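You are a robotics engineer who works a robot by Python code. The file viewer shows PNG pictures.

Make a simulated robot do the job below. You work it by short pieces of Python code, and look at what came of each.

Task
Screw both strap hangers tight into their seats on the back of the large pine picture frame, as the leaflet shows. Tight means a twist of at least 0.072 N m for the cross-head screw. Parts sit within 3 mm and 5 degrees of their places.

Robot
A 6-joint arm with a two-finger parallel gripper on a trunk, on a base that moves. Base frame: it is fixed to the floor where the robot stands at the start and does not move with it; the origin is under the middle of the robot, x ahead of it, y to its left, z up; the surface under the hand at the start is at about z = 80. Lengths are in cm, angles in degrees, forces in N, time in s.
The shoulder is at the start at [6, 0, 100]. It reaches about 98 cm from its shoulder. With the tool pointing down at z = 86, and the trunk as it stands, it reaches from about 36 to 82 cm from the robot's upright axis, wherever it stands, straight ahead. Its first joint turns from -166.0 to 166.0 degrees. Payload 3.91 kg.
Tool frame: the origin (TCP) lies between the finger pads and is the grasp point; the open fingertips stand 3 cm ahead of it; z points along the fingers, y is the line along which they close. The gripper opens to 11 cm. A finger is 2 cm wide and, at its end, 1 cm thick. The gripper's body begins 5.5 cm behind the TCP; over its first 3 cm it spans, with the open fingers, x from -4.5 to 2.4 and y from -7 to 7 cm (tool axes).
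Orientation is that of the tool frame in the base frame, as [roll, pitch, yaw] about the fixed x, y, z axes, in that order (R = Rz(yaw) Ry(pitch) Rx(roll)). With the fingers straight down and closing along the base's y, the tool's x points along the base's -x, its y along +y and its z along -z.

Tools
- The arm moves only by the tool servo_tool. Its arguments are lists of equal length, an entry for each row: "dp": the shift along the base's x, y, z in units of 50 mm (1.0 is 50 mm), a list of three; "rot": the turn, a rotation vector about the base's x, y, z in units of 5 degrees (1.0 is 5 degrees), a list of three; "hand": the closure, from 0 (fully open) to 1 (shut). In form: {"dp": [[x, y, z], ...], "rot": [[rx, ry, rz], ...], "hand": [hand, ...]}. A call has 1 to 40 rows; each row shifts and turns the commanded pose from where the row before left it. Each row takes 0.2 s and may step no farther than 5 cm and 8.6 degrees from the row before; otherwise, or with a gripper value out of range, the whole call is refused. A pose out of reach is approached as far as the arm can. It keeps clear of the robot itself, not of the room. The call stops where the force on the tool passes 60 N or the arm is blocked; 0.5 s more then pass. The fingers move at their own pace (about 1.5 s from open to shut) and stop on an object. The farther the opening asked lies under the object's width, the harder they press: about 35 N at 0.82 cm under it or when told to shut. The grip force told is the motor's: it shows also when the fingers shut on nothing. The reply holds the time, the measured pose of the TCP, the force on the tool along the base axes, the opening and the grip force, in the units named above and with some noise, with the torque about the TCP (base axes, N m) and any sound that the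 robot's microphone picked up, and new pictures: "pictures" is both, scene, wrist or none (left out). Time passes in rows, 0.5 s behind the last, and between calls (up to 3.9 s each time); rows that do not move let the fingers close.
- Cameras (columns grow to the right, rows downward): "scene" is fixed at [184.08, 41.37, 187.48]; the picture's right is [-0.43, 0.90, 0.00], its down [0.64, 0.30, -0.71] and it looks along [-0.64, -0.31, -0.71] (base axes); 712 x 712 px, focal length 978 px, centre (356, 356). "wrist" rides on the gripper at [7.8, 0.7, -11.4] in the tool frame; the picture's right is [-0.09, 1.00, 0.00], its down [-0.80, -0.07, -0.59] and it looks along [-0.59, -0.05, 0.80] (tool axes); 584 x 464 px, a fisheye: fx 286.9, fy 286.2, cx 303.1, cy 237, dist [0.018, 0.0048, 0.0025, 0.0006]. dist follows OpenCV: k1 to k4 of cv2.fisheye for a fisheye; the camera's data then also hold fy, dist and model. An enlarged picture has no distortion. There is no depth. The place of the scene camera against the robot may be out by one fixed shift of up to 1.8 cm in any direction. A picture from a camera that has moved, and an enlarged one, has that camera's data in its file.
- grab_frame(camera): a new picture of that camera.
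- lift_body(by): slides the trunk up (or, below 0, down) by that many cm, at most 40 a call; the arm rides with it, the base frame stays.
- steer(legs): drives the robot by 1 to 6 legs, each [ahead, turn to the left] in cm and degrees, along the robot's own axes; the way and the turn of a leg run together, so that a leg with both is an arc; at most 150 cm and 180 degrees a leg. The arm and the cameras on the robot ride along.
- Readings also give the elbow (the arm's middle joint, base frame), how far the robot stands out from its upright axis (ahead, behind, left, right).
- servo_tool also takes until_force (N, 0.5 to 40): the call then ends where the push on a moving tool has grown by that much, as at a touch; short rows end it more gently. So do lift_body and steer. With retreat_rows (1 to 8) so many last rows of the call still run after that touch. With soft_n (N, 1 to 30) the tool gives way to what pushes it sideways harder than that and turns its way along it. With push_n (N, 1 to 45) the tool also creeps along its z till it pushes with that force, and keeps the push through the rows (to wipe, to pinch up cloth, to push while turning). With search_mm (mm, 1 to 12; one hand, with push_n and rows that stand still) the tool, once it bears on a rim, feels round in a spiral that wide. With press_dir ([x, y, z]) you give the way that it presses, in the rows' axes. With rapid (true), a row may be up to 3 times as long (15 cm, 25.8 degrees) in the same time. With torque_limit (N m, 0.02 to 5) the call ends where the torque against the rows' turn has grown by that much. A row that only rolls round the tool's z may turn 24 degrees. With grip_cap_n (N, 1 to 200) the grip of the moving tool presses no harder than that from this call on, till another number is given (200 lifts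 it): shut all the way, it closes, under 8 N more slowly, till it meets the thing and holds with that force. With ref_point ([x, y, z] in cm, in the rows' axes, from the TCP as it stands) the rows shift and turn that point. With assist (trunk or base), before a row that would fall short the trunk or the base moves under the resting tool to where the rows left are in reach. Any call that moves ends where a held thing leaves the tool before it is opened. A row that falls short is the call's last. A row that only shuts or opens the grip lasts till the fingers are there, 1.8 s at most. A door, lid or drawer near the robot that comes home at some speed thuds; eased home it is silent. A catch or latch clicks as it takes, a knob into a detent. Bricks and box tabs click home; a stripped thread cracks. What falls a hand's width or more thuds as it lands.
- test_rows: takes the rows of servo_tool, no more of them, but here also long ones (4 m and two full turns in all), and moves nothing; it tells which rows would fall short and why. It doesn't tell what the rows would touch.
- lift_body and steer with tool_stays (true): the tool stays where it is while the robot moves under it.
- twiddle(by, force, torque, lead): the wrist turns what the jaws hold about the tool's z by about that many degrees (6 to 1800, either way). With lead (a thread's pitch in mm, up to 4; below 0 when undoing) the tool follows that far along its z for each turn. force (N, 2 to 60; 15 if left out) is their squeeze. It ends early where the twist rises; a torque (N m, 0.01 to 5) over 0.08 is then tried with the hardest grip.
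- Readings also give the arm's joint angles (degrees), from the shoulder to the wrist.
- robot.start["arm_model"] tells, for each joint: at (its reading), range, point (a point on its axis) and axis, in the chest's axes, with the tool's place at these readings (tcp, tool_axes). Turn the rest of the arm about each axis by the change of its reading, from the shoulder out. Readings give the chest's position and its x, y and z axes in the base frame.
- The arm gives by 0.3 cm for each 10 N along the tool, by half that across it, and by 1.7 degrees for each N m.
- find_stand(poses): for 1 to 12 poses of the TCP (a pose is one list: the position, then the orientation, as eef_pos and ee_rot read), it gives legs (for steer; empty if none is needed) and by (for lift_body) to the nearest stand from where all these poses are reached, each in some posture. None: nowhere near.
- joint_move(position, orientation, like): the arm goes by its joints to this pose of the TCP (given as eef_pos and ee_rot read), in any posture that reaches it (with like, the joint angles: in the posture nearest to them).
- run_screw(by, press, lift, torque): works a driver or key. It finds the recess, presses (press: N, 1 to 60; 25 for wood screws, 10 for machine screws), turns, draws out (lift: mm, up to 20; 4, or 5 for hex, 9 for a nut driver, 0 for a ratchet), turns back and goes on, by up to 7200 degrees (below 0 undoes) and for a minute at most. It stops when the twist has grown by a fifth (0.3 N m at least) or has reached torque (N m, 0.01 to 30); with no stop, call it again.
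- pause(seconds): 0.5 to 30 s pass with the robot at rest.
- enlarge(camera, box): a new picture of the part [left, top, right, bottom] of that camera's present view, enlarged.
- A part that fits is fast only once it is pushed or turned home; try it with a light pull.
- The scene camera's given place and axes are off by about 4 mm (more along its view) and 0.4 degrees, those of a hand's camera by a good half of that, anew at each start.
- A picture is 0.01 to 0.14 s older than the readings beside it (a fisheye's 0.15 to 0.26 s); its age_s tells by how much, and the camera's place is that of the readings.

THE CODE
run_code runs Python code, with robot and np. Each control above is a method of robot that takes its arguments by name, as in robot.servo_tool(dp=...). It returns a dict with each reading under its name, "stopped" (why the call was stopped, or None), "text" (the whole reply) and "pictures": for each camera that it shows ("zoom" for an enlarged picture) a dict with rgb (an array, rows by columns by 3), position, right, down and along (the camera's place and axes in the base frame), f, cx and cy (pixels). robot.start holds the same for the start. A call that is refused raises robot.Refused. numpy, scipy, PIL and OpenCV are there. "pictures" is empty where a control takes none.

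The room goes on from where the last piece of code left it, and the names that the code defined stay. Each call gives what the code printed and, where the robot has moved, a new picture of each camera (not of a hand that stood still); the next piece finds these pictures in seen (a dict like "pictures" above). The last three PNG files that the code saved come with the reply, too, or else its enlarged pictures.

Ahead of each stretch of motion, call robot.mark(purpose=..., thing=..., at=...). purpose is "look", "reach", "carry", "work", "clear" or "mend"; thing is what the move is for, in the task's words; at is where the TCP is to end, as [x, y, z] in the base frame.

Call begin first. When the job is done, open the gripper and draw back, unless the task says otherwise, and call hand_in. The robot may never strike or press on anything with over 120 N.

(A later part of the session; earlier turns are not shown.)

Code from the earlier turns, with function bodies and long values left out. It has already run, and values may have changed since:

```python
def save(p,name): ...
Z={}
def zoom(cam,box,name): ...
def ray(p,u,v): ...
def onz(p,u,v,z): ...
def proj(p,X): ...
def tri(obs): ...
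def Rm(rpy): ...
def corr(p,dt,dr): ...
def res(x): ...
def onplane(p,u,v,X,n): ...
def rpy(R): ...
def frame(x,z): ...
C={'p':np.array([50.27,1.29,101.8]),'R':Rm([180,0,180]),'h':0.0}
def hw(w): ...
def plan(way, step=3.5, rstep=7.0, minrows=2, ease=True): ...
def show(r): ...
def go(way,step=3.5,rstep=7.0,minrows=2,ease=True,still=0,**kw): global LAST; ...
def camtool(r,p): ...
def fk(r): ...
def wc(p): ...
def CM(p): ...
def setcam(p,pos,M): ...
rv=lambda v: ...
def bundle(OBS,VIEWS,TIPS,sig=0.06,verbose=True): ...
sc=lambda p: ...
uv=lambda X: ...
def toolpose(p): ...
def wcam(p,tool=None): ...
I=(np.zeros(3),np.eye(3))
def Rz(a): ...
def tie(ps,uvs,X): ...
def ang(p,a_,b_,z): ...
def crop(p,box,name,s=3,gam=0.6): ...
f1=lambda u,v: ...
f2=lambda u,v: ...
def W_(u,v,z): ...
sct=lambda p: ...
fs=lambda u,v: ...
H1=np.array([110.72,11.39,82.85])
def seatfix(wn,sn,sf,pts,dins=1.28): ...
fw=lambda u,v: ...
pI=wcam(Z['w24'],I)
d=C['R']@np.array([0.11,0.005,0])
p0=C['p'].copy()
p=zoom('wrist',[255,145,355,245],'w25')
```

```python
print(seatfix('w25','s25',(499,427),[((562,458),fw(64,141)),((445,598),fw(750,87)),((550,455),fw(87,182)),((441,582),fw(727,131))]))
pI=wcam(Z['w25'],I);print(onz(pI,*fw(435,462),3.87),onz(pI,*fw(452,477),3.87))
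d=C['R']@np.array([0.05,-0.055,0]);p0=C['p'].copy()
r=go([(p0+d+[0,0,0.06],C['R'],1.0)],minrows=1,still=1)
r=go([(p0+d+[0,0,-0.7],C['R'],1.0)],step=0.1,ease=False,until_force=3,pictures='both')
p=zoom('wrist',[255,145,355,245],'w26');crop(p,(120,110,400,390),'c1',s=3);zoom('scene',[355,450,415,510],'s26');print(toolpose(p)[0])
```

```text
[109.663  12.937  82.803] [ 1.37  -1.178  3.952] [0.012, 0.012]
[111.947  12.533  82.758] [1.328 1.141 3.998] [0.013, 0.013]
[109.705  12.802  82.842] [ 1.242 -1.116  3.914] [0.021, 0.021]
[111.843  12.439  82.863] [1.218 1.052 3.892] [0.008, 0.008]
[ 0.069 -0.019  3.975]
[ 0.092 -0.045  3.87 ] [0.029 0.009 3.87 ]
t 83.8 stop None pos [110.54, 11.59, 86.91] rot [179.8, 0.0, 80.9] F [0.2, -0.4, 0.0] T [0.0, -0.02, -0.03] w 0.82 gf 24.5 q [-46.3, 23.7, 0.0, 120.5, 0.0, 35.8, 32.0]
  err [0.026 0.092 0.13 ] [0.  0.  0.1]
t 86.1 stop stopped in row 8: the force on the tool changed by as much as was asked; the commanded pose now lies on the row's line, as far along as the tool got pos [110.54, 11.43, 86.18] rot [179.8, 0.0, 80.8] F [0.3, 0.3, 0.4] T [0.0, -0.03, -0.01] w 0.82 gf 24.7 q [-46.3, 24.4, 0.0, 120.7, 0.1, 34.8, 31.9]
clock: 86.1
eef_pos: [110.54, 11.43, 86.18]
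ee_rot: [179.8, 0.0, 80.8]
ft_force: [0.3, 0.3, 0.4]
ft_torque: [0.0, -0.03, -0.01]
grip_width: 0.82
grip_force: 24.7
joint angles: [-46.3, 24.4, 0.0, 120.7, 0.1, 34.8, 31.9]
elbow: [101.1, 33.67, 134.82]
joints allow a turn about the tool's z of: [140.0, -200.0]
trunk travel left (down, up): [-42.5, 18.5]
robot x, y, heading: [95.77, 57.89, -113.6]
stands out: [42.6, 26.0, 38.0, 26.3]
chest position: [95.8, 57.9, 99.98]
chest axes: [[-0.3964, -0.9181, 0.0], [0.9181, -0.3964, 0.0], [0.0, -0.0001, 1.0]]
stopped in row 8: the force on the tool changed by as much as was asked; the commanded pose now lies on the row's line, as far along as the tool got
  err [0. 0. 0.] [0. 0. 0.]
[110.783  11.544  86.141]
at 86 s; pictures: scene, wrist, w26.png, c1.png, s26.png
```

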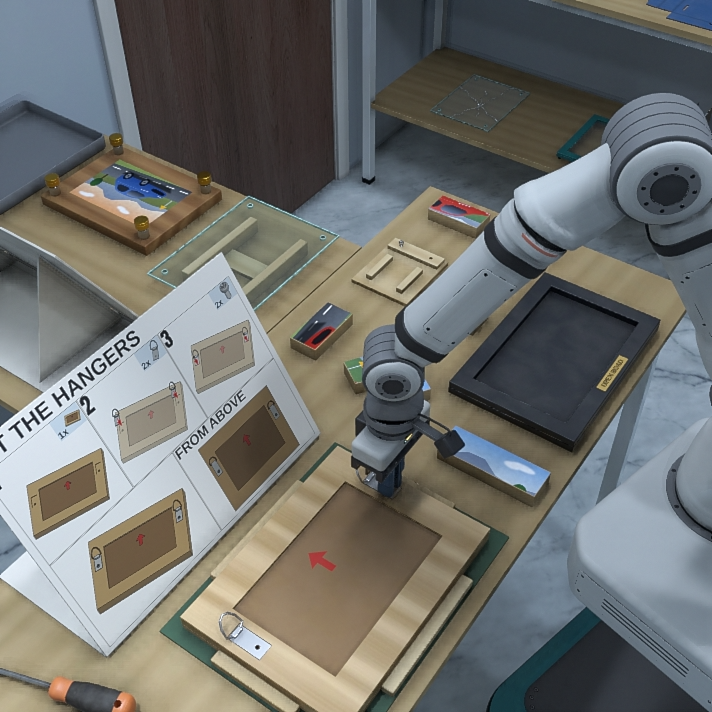

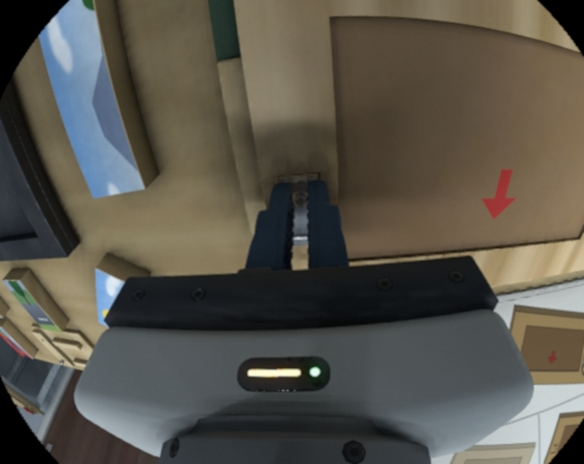

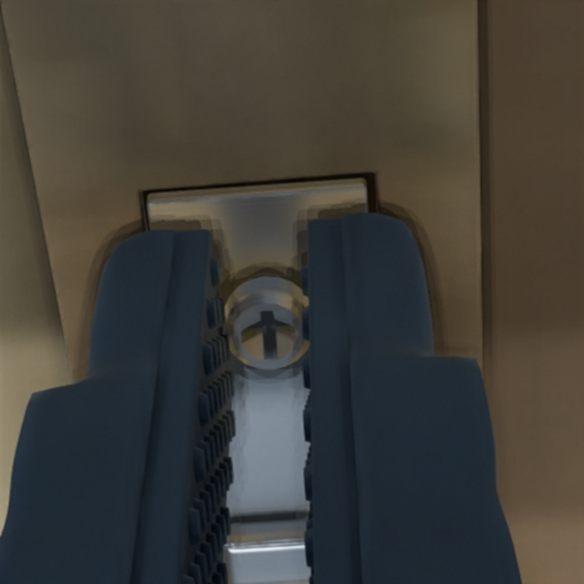

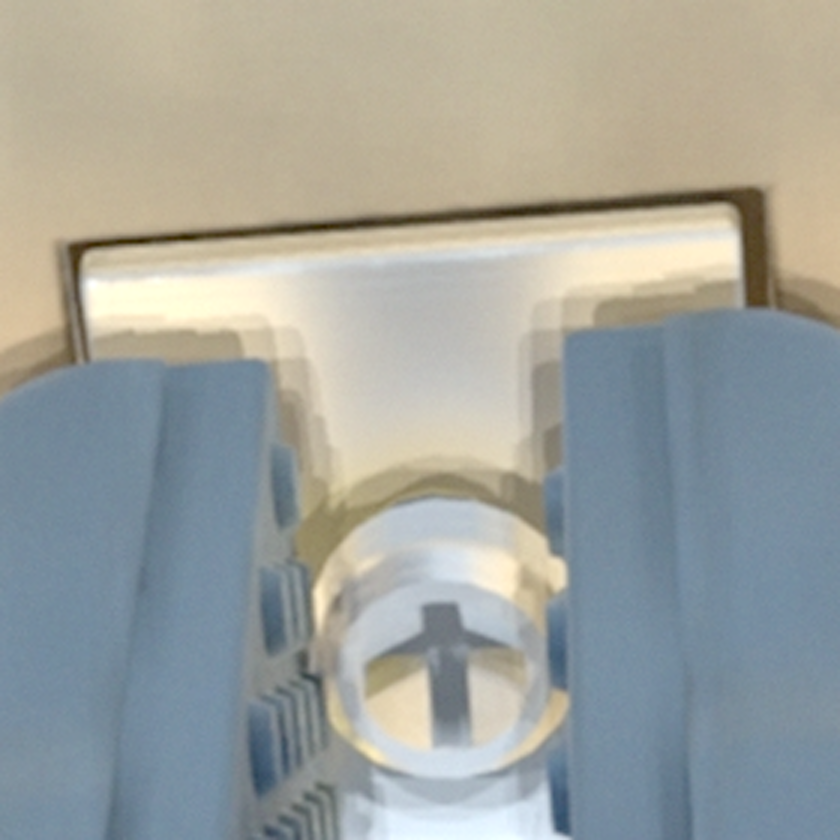

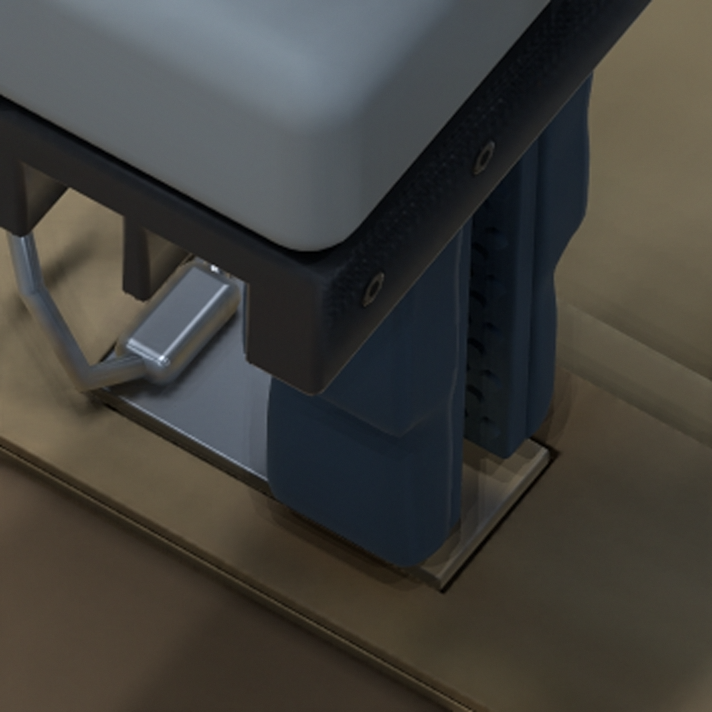

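```python
robot.mark(purpose='work',thing='first cross-head screw',at=(H1+[0,0,3.1]).tolist())
r=robot.twiddle(by=720,force=15,lead=0.8);LAST=r;print(r['text'])
p=zoom('wrist',[255,145,355,245],'w27');crop(p,(120,110,400,390),'c1',s=3);zoom('scene',[355,450,415,510],'s27');print(toolpose(p)[0])
```

```text
clock: 128.8
eef_pos: [110.57, 11.57, 85.89]
ee_rot: [179.8, 0.5, 79.8]
ft_force: [-0.1, -0.4, 0.5]
mean force: [0.01, -0.01, -0.02]
ft_torque: [0.0, -0.01, 0.02]
grip_width: 1.49
grip_force: 0.1
joint angles: [-46.3, 24.4, 0.0, 121.0, 0.0, 34.0, 33.2]
elbow: [101.1, 33.67, 134.82]
trunk travel left (down, up): [-42.5, 18.5]
robot x, y, heading: [95.77, 57.89, -113.6]
stands out: [42.4, 26.0, 38.0, 26.3]
chest position: [95.8, 57.9, 99.98]
chest axes: [[-0.3964, -0.9181, -0.0001], [0.9181, -0.3964, -0.0001], [0.0, -0.0001, 1.0]]
fingers rolled: 720.0
strokes: 6
[110.704  11.523  86.077]
at 129 s; pictures: scene, wrist, w27.png, c1.png, s27.png
```

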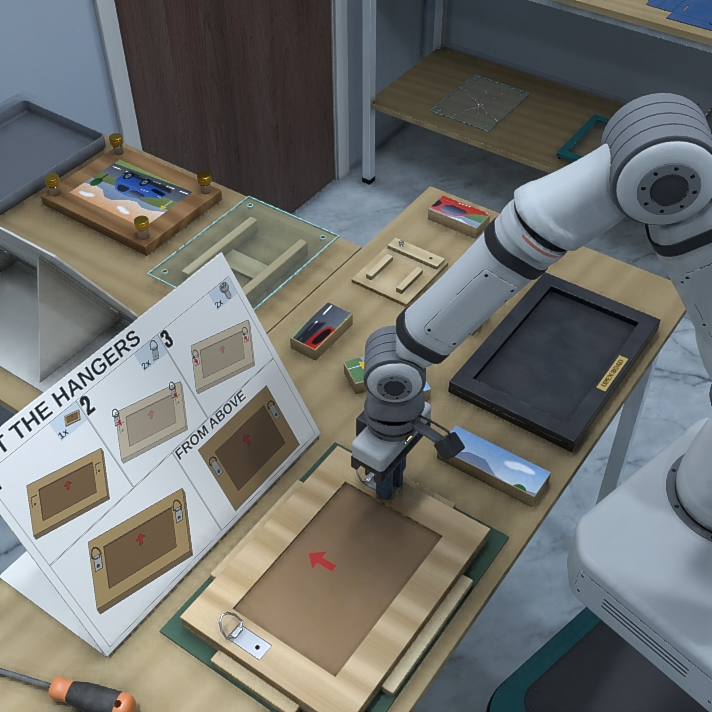

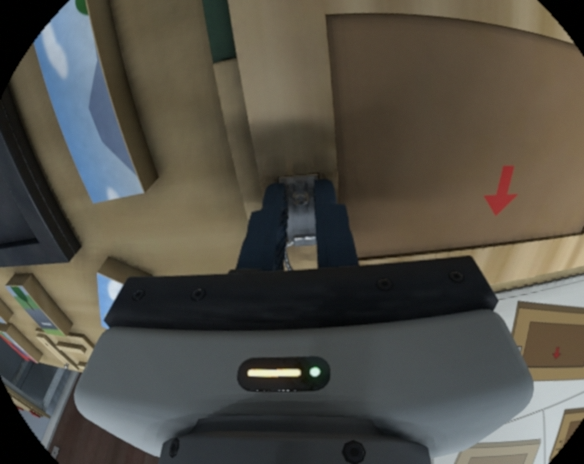

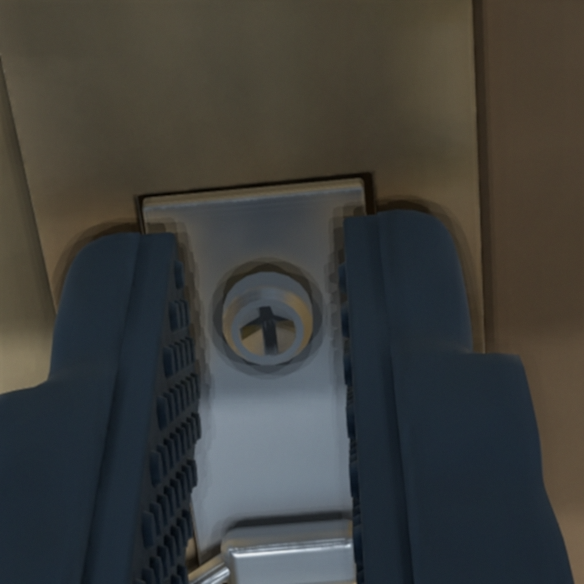

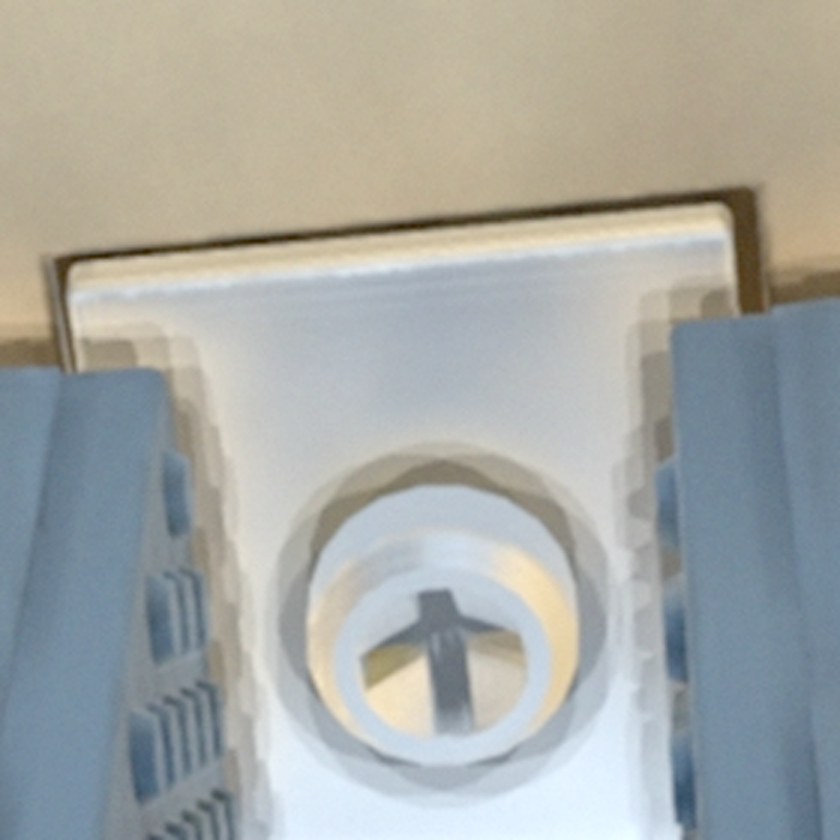

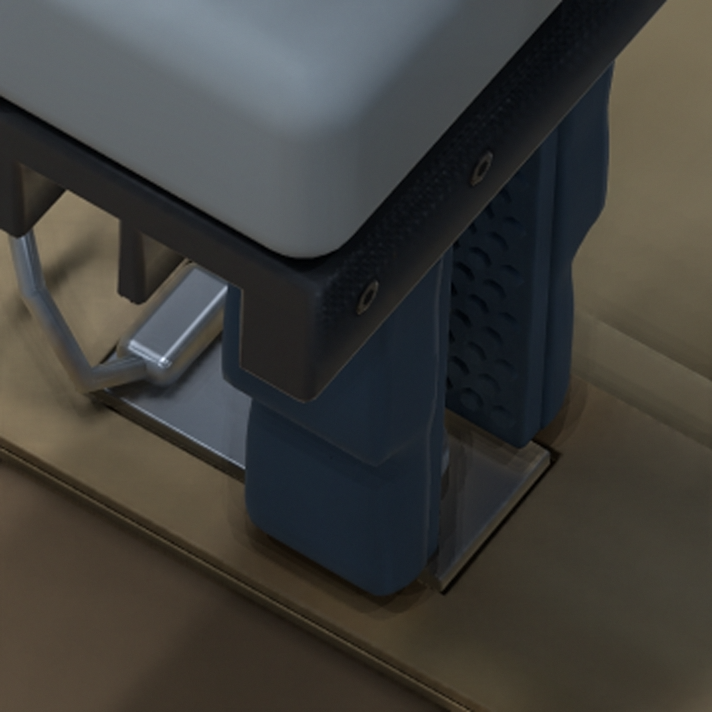

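```python
def headh(wn,sn,sf,wf,rim_s,rim_w,top,pl=None):
    tp,Rt=toolpose(Z[wn]);pw=wcam(Z[wn]);pI=wcam(Z[wn],I)
    ps,e=tie(Z[sn],sf,tp+Rt@onz(pI,*wf,2.97));o=[]
    for a_,b_ in zip(rim_s,rim_w):
        X,e=tri([(ps,*a_),(pw,*b_)]);o.append(Rt.T@(X-tp))
    z=(o[0][2]+o[1][2])/2;a_,b_=[onz(pI,*q,z) for q in rim_w];m=(a_+b_)/2;e=(b_-a_)/np.linalg.norm(b_-a_);ax=m-1.28*np.array([e[1],-e[0],0])
    o_,d_=ray(pI,*top);X=o_+d_*(ax[0]-o_[0])/d_[0]
    print('rim z',round(z,3),'axis',ax,'head top',X,'over rim',round(z-X[2],3))
    return ax,X
RS1=[(562,458),(445,598)]
headh('w26','s26',(507,457),(209,230),RS1,[fw(58,243),fw(768,187)],fw(446,678))
headh('w27','s27',(523,448),fw(165,371),RS1,[fw(48,256),fw(762,186)],fw(442,663));
```

```text
rim z 3.477 axis [-0.091 -0.022  3.477] head top [-0.091 -0.016  2.646] over rim 0.831
rim z 3.315 axis [-0.039 -0.016  3.315] head top [-0.039 -0.024  2.656] over rim 0.659
at 129 s; pictures: none, as the robot has not moved
```

```python
r=robot.twiddle(by=1200,force=20,lead=0.8,torque=0.12);LAST=r;print(r['text'])
p=zoom('wrist',[255,145,355,245],'w28');crop(p,(120,110,400,390),'c1',s=3);zoom('scene',[355,450,415,510],'s28');print(toolpose(p)[0])
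```

```text
clock: 194.0
eef_pos: [110.57, 11.51, 85.81]
ee_rot: [-179.6, -0.2, 177.8]
ft_force: [-0.3, 0.3, 0.9]
mean force: [0.08, 0.1, 0.86]
ft_torque: [-0.03, 0.04, -0.01]
grip_width: 1.58
grip_force: 0.1
joint angles: [-46.5, 24.7, 0.0, 120.8, -0.4, 34.1, -64.3]
elbow: [101.14, 33.75, 134.65]
trunk travel left (down, up): [-42.5, 18.5]
robot x, y, heading: [95.77, 57.89, -113.6]
stands out: [42.7, 26.0, 38.1, 26.3]
chest position: [95.8, 57.9, 99.98]
chest axes: [[-0.3964, -0.9181, -0.0001], [0.9181, -0.3964, 0.0], [0.0, -0.0001, 1.0]]
fingers rolled: 803.0
strokes: 9
[110.734  11.524  85.923]
at 194 s; pictures: scene, wrist, w28.png, c1.png, s28.png
```

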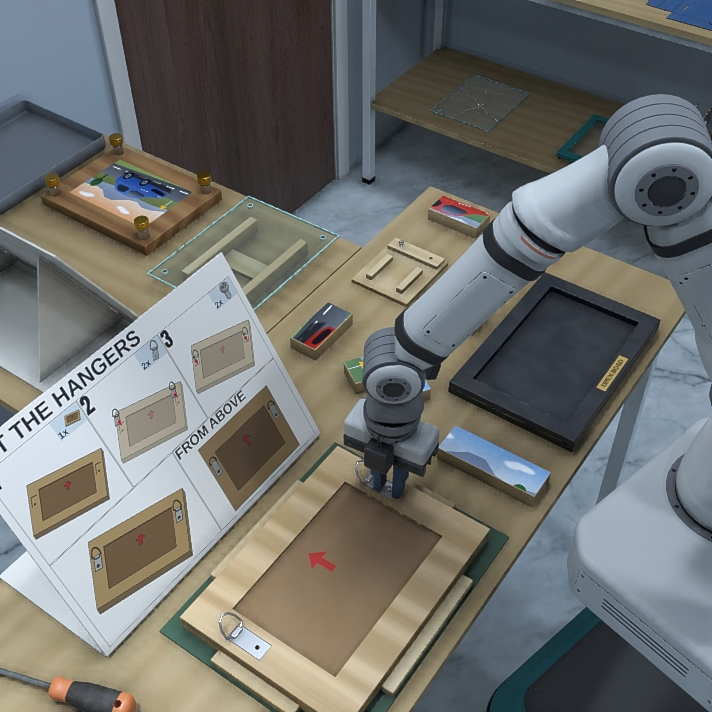

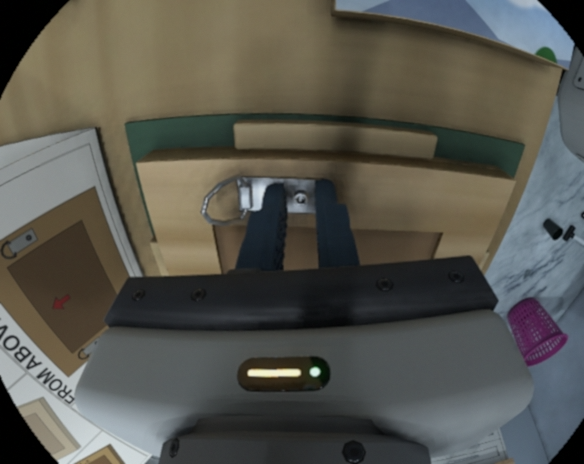

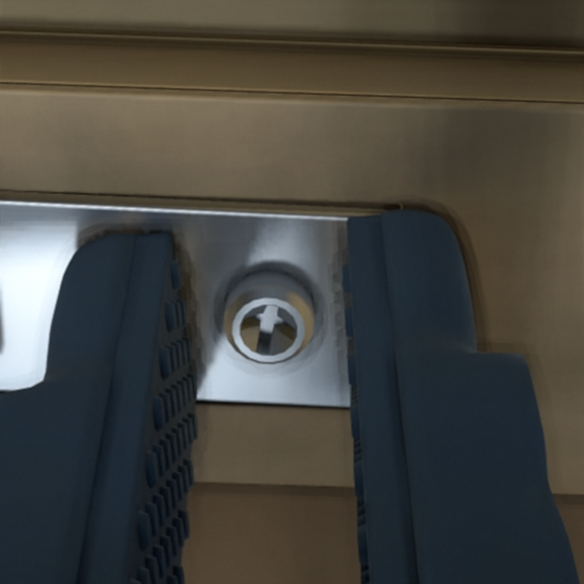

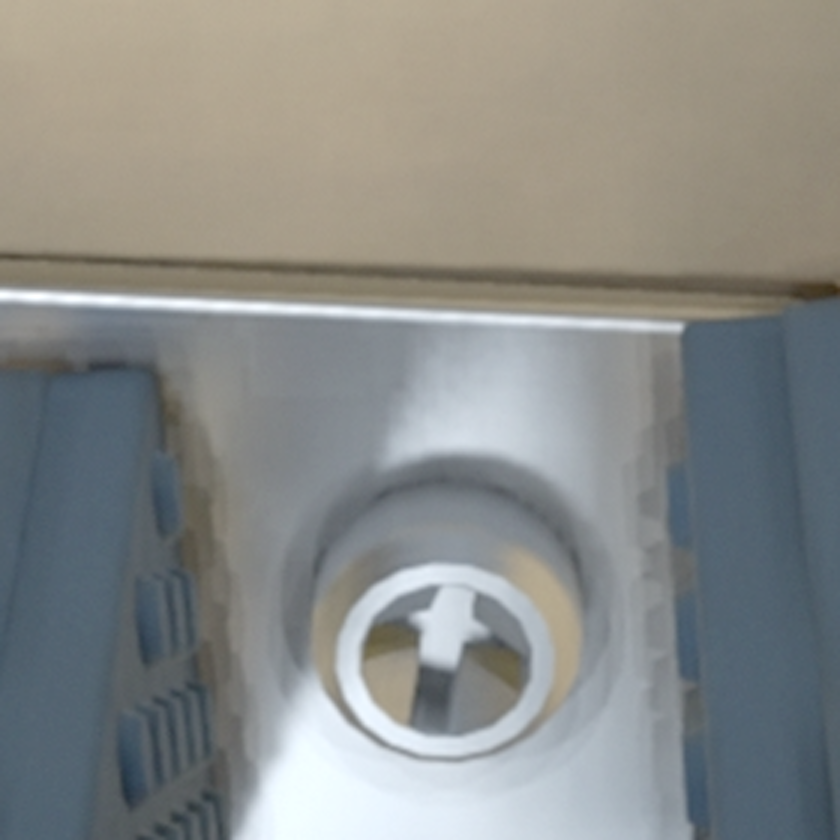

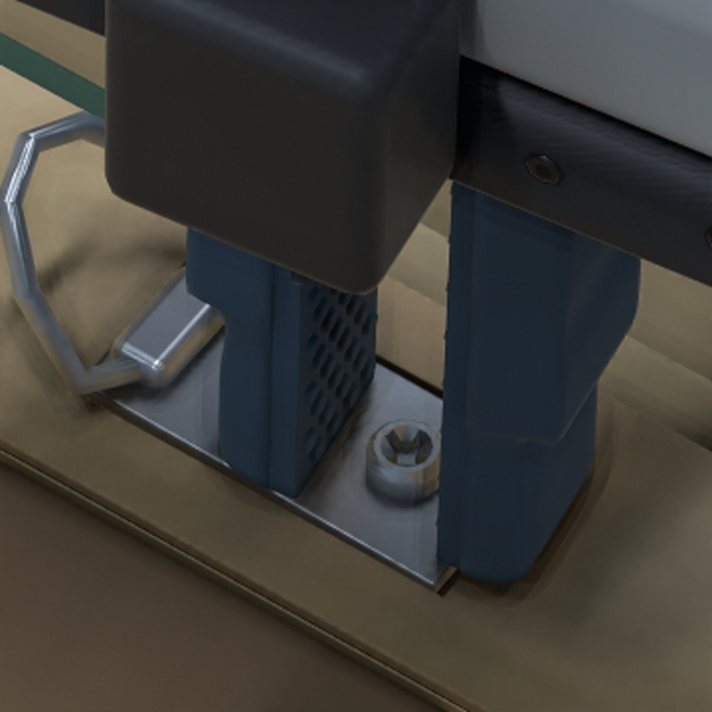

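```python
print({k:v for k,v in r.items() if k not in('text','pictures')})
crop(Z['s28'],(320,370,500,550),'c2',s=4)
tp,Rt=toolpose(Z['w28']);pw=wcam(Z['w28']);pI=wcam(Z['w28'],I)
ps,e=tie(Z['s28'],(299,497),tp+Rt@onz(pI,*fw(158,372),2.97));print(e)
X,e=tri([(ps,403,445),(pw,*fw(444,660))]);print('top',X,Rt.T@(X-tp),e)
X2,e=tri([(ps,445,598),(pw,*fw(836,284))]);print('rim',X2,Rt.T@(X2-tp),e)
```

```text
{'stopped': None, 'clock': 194.0, 'eef_pos': [110.57, 11.51, 85.81], 'ee_rot': [-179.6, -0.2, 177.8], 'ft_force': [-0.3, 0.3, 0.9], 'mean force': [0.08, 0.1, 0.86], 'ft_torque': [-0.03, 0.04, -0.01], 'grip_width': 1.58, 'grip_force': 0.1, 'joint angles': [-46.5, 24.7, 0.0, 120.8, -0.4, 34.1, -64.3], 'elbow': [101.14, 33.75, 134.65], 'trunk travel left (down, up)': [-42.5, 18.5], 'robot x, y, heading': [95.77, 57.89, -113.6], 'stands out': [42.7, 26.0, 38.1, 26.3], 'chest position': [95.8, 57.9, 99.98], 'chest axes': [[-0.3964, -0.9181, -0.0001], [0.9181, -0.3964, 0.0], [0.0, -0.0001, 1.0]], 'fingers rolled': 803.0, 'strokes': 9}
[-1.425  0.408  0.87 ]
top [109.892  11.79   84.781] [0.852 0.242 1.14 ] [0.17, 0.17]
rim [109.984  12.75   82.508] [0.795 1.219 3.407] [0.16, 0.16]
at 194 s; pictures: c2.png
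```

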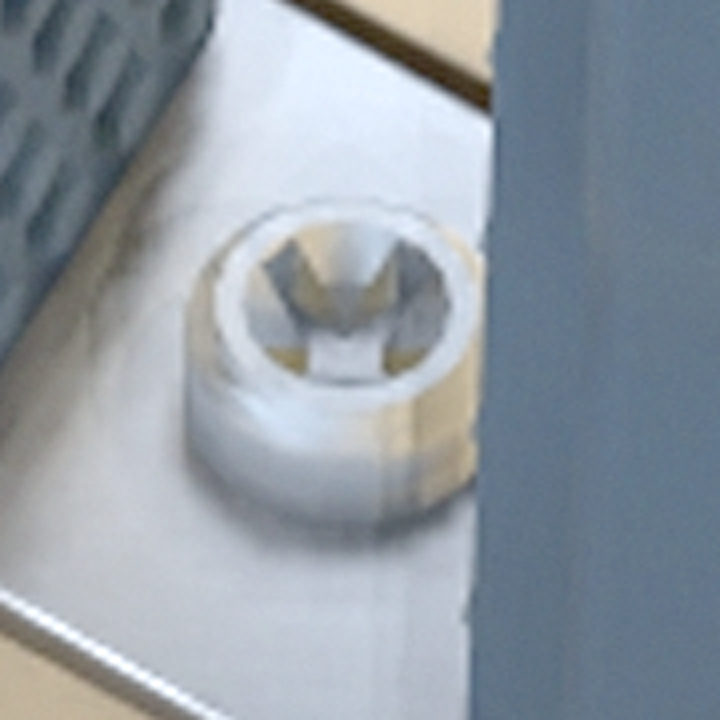

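```python
C.update(p=np.array(LAST['eef_pos']),R=Rm(LAST['ee_rot']),h=hw(1.58))
r=go([(C['p']+[0,0,0.07],C['R'],C['h'])],minrows=1)
r=go([(C['p'],C['R'],1.0)],minrows=1,still=4,grip_cap_n=200);print(r.get('mean force'))
zoom('wrist',[255,145,355,245],'w29')
def turn(deg,per=1.0,still=0,**kw):
    global LAST
    n=int(round(abs(deg)/per));z=C['R'][:,2]
    rows=dict(dp=[[0,0,0]]*(n+still),rot=[(z*deg/n/5).tolist()]*n+[[0,0,0]]*still,hand=[C['h']]*(n+still))
    r=robot.servo_tool(**rows,**kw);LAST=r;show(r)
    C['R']=Rm(r['ee_rot']) if r['stopped'] else C['R']@rv([0,0,deg])
    return r
r=turn(12,per=1.0,torque_limit=0.13,pictures='both');print(r['text'])
p=zoom('wrist',[255,145,355,245],'w30');zoom('scene',[355,450,415,510],'s30');
```

```text
t 194.6 stop None pos [110.53, 11.65, 85.88] rot [-179.6, -0.2, 177.8] F [-0.1, -0.3, 0.4] T [0.02, 0.0, -0.02] w 1.58 gf 0.1 q [-46.4, 24.5, 0.0, 121.0, -0.4, 34.1, -64.3]
  err [-0.04  0.14  0.  ] [0. 0. 0.]
t 195.9 stop None pos [110.54, 11.6, 85.89] rot [-179.6, -0.2, 177.8] F [-0.2, 0.2, 2.2] T [-0.02, -0.01, -0.02] w 0.72 gf 34.9 q [-46.4, 24.6, 0.0, 120.9, -0.4, 34.2, -64.4]
  err [-0.03  0.09  0.01] [0. 0. 0.]
[0.16, -0.03, 0.77]
t 198.6 stop None pos [110.53, 11.62, 85.9] rot [-179.6, 0.1, 165.8] F [-1.3, 1.3, 0.6] T [0.08, -0.02, 0.0] w 0.72 gf 34.9 q [-46.4, 24.5, 0.0, 121.0, -0.3, 34.1, -52.4]
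clock: 198.6
eef_pos: [110.53, 11.62, 85.9]
ee_rot: [-179.6, 0.1, 165.8]
ft_force: [-1.3, 1.3, 0.6]
ft_torque: [0.08, -0.02, 0.0]
grip_width: 0.72
grip_force: 34.9
joint angles: [-46.4, 24.5, 0.0, 121.0, -0.3, 34.1, -52.4]
elbow: [101.09, 33.7, 134.68]
joints allow a turn about the tool's z of: [220.0, -120.0]
trunk travel left (down, up): [-42.5, 18.5]
robot x, y, heading: [95.77, 57.89, -113.6]
stands out: [42.4, 26.0, 38.0, 26.3]
chest position: [95.8, 57.9, 99.98]
chest axes: [[-0.3964, -0.9181, 0.0], [0.9181, -0.3964, 0.0], [0.0, 0.0, 1.0]]
at 199 s; pictures: scene, wrist, w29.png, w30.png, s30.png
```

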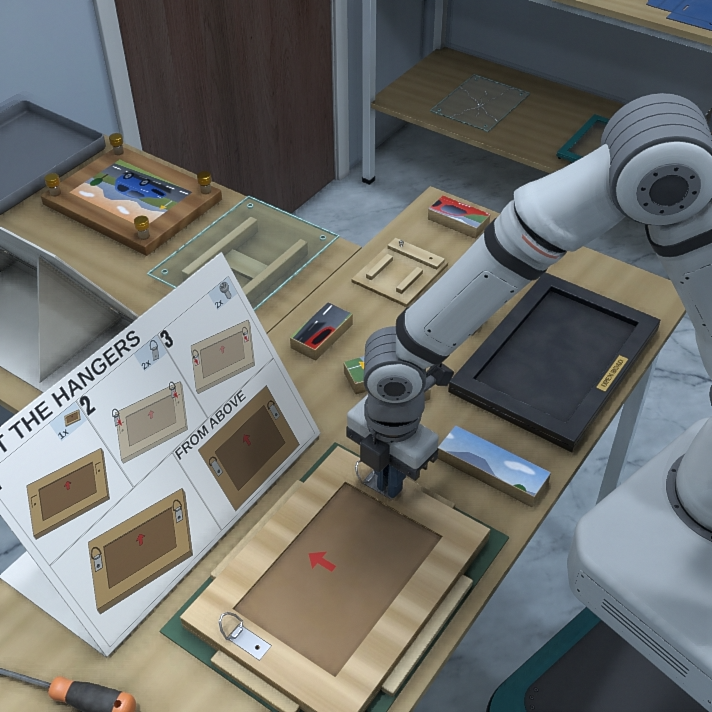

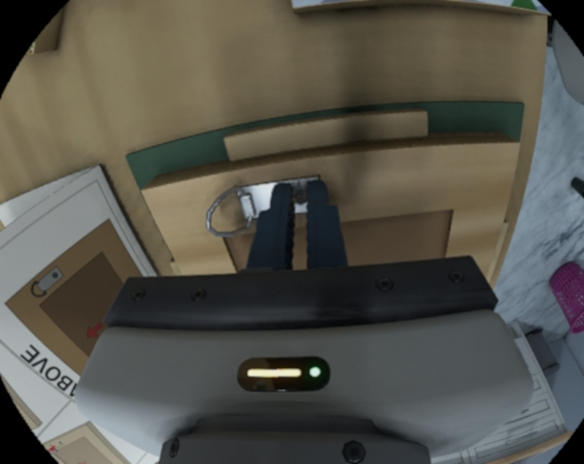

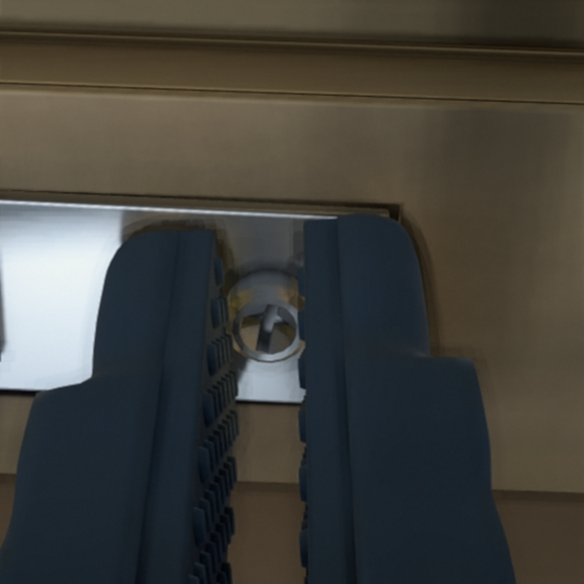

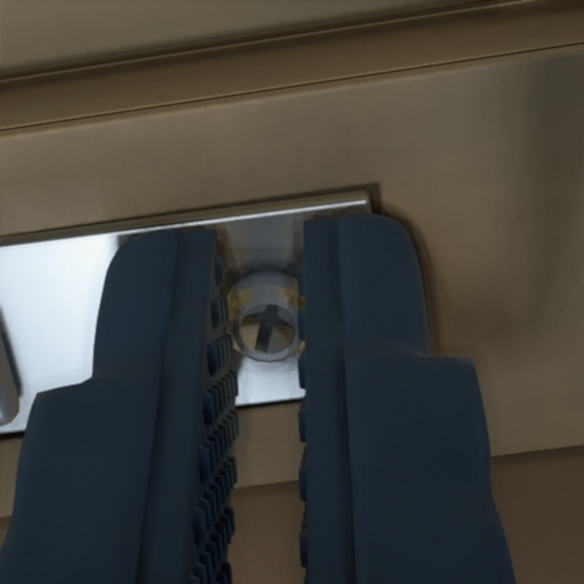

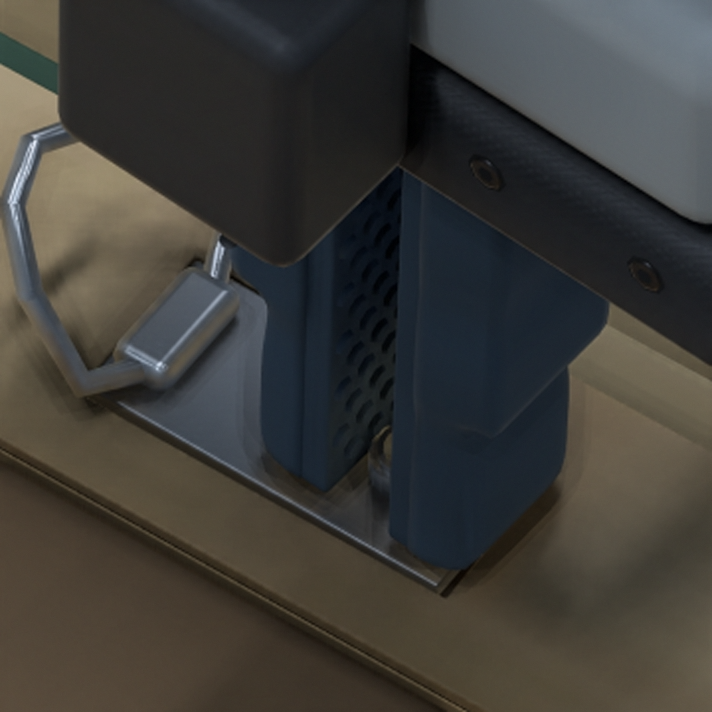

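```python
r=turn(120,per=3.0,torque_limit=0.12,pictures='both');print(r['text'])
p=zoom('wrist',[255,145,355,245],'w31');zoom('scene',[355,450,415,510],'s31');
```

```text
t 206.8 stop None pos [110.57, 11.49, 86.03] rot [179.7, 0.6, 45.9] F [0.4, -0.1, 1.3] T [0.07, 0.04, -0.02] w 0.72 gf 34.9 q [-46.6, 24.5, 0.0, 121.0, -1.0, 33.9, 68.2]
clock: 206.8
eef_pos: [110.57, 11.49, 86.03]
ee_rot: [179.7, 0.6, 45.9]
ft_force: [0.4, -0.1, 1.3]
ft_torque: [0.07, 0.04, -0.02]
grip_width: 0.72
grip_force: 34.9
joint angles: [-46.6, 24.5, 0.0, 121.0, -1.0, 33.9, 68.2]
elbow: [101.09, 33.7, 134.68]
joints allow a turn about the tool's z of: [100.0, -240.0]
trunk travel left (down, up): [-42.5, 18.5]
robot x, y, heading: [95.77, 57.89, -113.6]
stands out: [42.3, 26.0, 38.2, 26.3]
chest position: [95.8, 57.9, 99.98]
chest axes: [[-0.3964, -0.9181, 0.0], [0.9181, -0.3964, 0.0], [0.0, -0.0001, 1.0]]
at 207 s; pictures: scene, wrist, w31.png, s31.png
```

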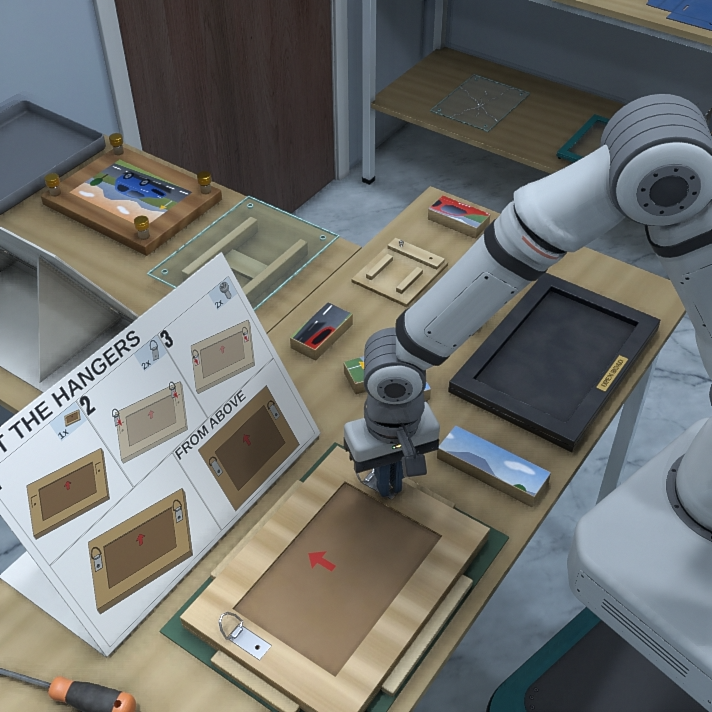

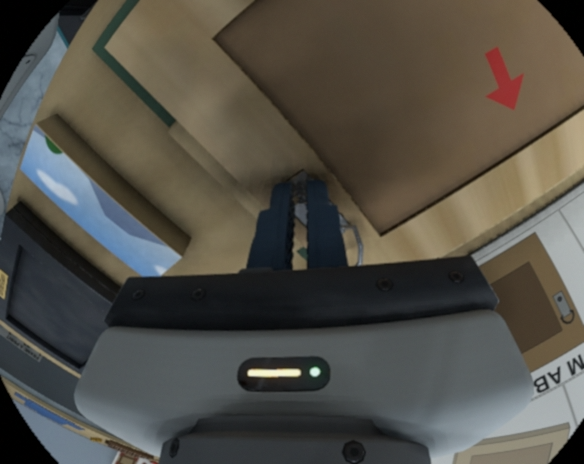

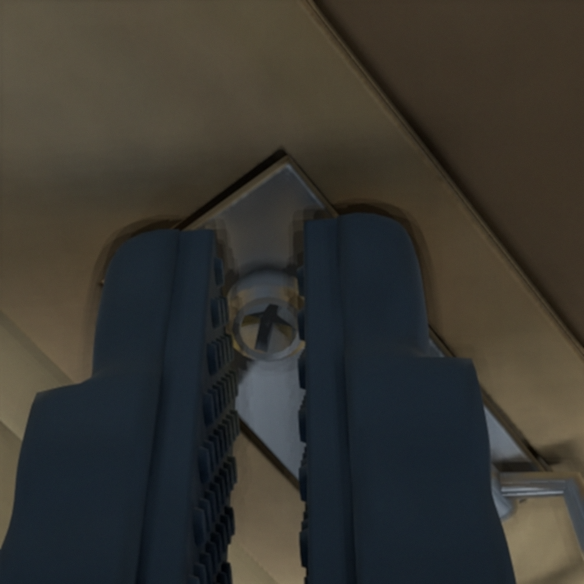

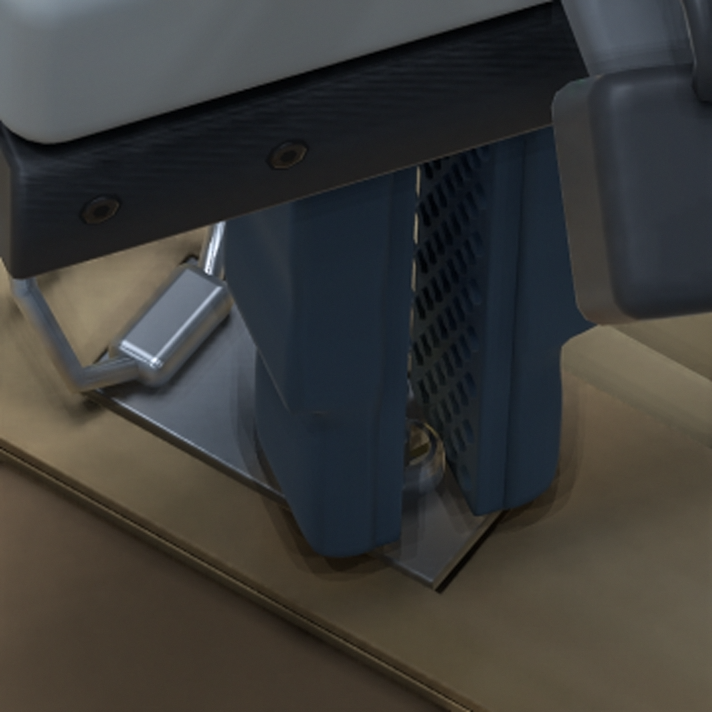

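```python
def hgt(pi,uvi,ph,uvh):
    X=onz(sct(pi),*uvi,82.64);o,d=ray(sct(ph),*uvh)
    A=np.column_stack([[0,0,1],-d]);s=np.linalg.lstsq(A,o-X,rcond=None)[0];return s[0],np.linalg.norm(A@s-(o-X))
print('s28 head top over floor',hgt(Z['seat1'],(395,362),Z['s28'],(406.2,445)))
print('hole top over floor, seat2',hgt(Z['seat2'],(420,427),Z['s10'],(468,466)))
crop(Z['s31'],(340,370,520,550),'c2',s=4);crop(Z['w31'],(190,240,350,400),'c1',s=4);crop(Z['seat1'],(345,312,445,412),'c3',s=6)
```

```text
s28 head top over floor (np.float64(0.6801234868648709), np.float64(0.03632057900751166))
hole top over floor, seat2 (np.float64(0.12349402548316127), np.float64(0.05461348912410286))
at 207 s; pictures: c2.png, c1.png, c3.png
```

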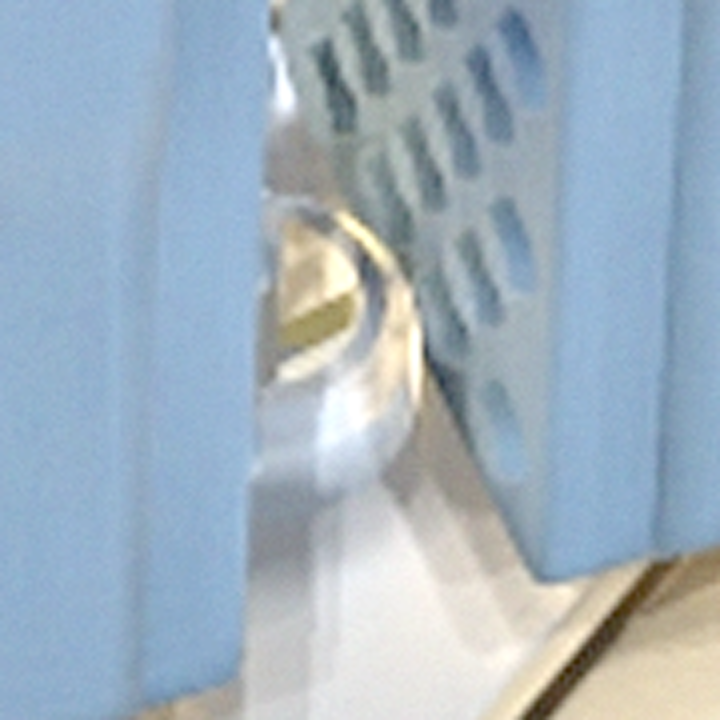

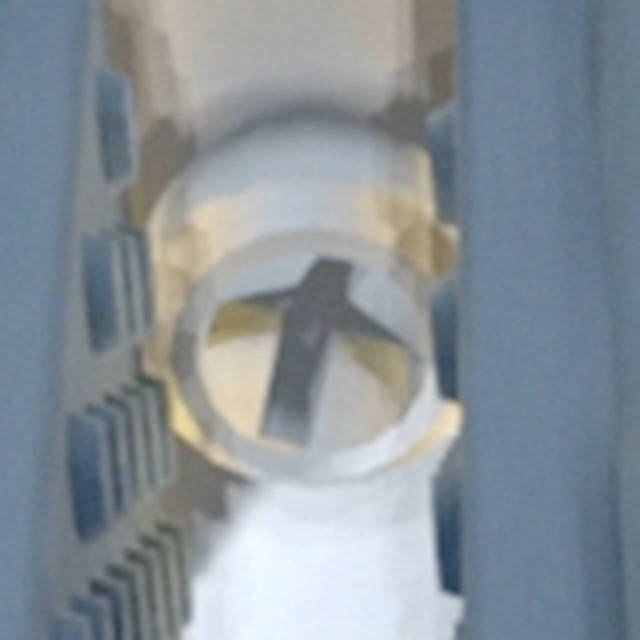

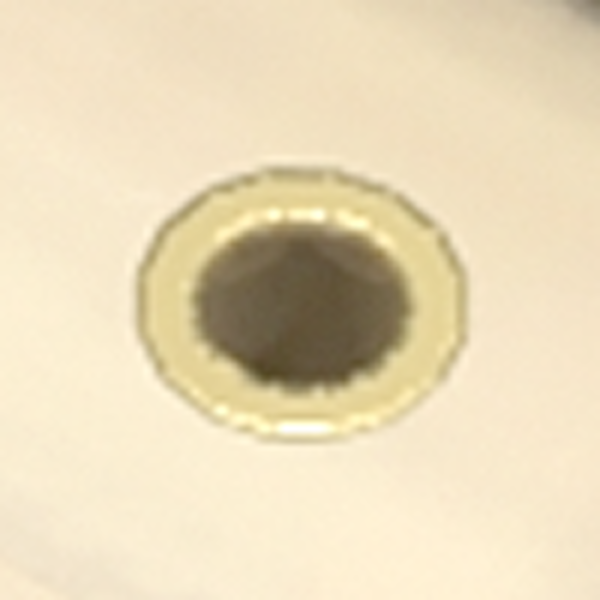

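```python
r=turn(96,per=4.0,torque_limit=0.12,pictures='both');print(r['text'])
p=zoom('wrist',[255,145,355,245],'w32');zoom('scene',[355,450,415,510],'s32');
```

```text
t 212.5 stop None pos [110.53, 11.45, 86.02] rot [179.5, 0.2, -50.1] F [0.1, 1.1, -3.1] T [0.02, -0.01, 0.04] w 0.72 gf 34.8 q [-46.5, 24.7, 0.0, 120.6, -0.9, 34.7, 164.0]
clock: 212.5
eef_pos: [110.53, 11.45, 86.02]
ee_rot: [179.5, 0.2, -50.1]
ft_force: [0.1, 1.1, -3.1]
ft_torque: [0.02, -0.01, 0.04]
grip_width: 0.72
grip_force: 34.8
joint angles: [-46.5, 24.7, 0.0, 120.6, -0.9, 34.7, 164.0]
elbow: [101.22, 33.66, 134.61]
joints allow a turn about the tool's z of: [0.0, -330.0]
trunk travel left (down, up): [-42.5, 18.5]
robot x, y, heading: [95.77, 57.89, -113.6]
stands out: [43.0, 26.0, 41.4, 26.3]
chest position: [95.81, 57.88, 99.98]
chest axes: [[-0.3964, -0.9181, -0.0003], [0.9181, -0.3964, -0.0002], [0.0001, -0.0003, 1.0]]
at 213 s; pictures: scene, wrist, w32.png, s32.png
```

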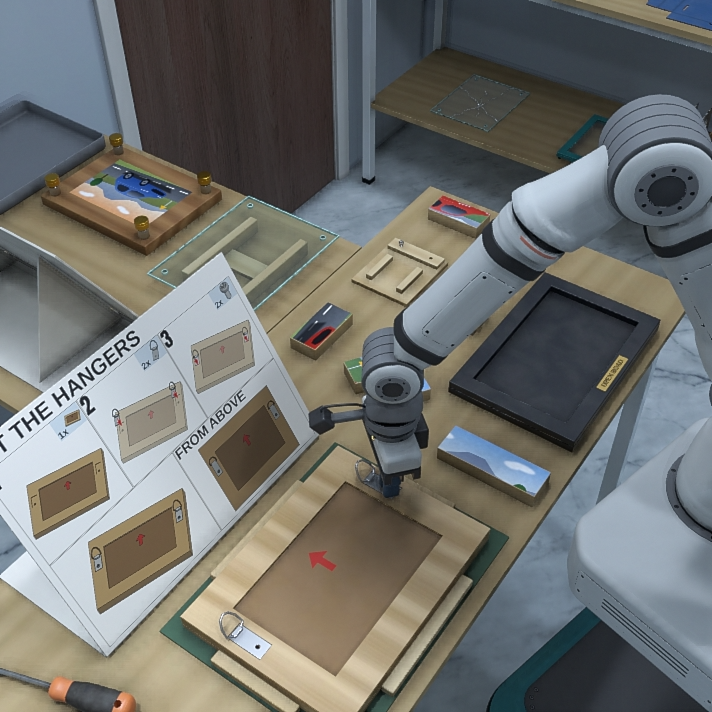

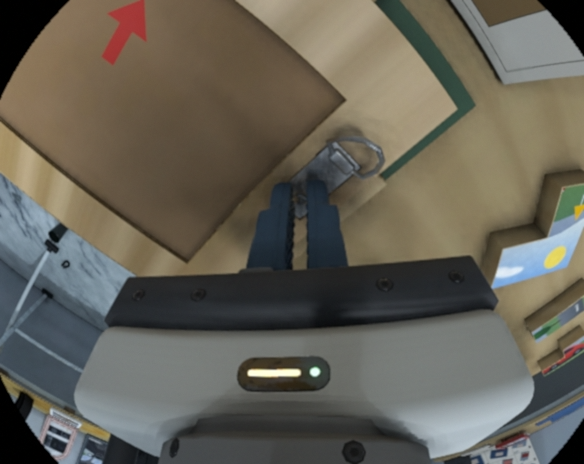

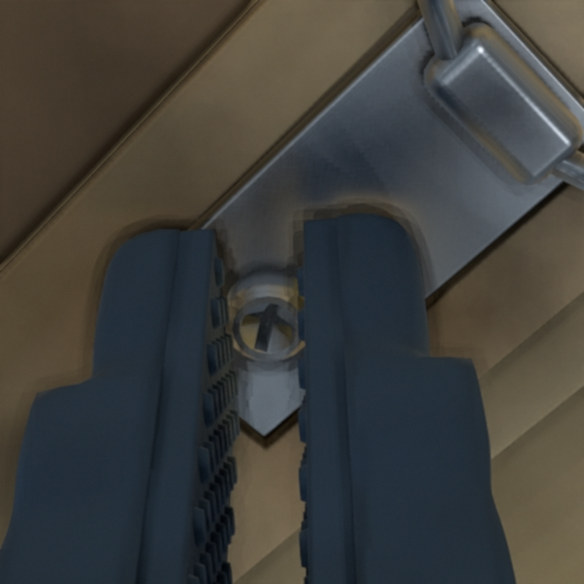

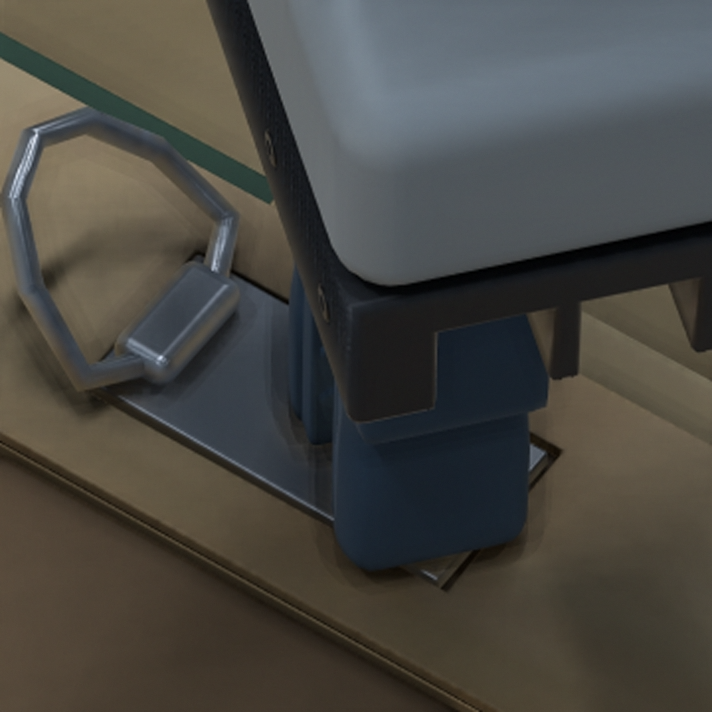

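```python
r=go([(C['p']+[0,0,-0.06],C['R'],1.0)],minrows=1,still=1);print(r.get('mean force'))
r=go([(C['p'],C['R'],hw(1.7))],minrows=1,still=1)
# wind back about the true vertical, levelling on the way
Rl=Rz(-50.1);rows=plan([(C['p']+[0,0,0.03],Rl,C['h'])],minrows=1)
n=10;rows['dp']+=[[0,0,0]]*n;rows['rot']+=[[0,0,200/n/5]]*n;rows['hand']+=[C['h']]*n
for k,v in(('dp',[0,0,0]),('rot',[0,0,0]),('hand',C['h'])):rows[k].append(v)
r=robot.servo_tool(**rows,pictures='both');LAST=r;show(r);C.update(p=C['p']+[0,0,0.03],R=rv([0,0,200])@Rl)
p=zoom('wrist',[255,145,355,245],'w33');zoom('scene',[355,450,415,510],'s33');crop(p,(120,110,400,390),'c1',s=3)
```

```text
t 213.0 stop None pos [110.55, 11.46, 86.02] rot [179.5, 0.2, -50.1] F [-2.7, -0.2, -1.0] T [-0.01, 0.06, 0.02] w 0.72 gf 34.8 q [-46.6, 24.8, 0.0, 120.6, -1.0, 34.7, 164.2]
  err [-0.02 -0.05  0.2 ] [0.225 0.297 0.099]
None
t 214.6 stop None pos [110.6, 11.58, 85.85] rot [179.4, 0.3, -50.1] F [-0.2, 1.0, 0.3] T [0.01, -0.02, -0.02] w 1.75 gf 0.1 q [-46.6, 24.9, 0.0, 120.5, -1.1, 34.7, 164.2]
  err [0.03 0.07 0.03] [0.238 0.438 0.099]
t 217.4 stop None pos [110.59, 11.58, 85.92] rot [179.9, 0.5, 150.2] F [0.2, 0.1, 0.0] T [0.0, -0.02, 0.01] w 1.75 gf 0.1 q [-46.1, 24.7, 0.0, 120.8, 0.8, 34.2, -38.1]
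at 217 s; pictures: scene, wrist, w33.png, s33.png, c1.png
```

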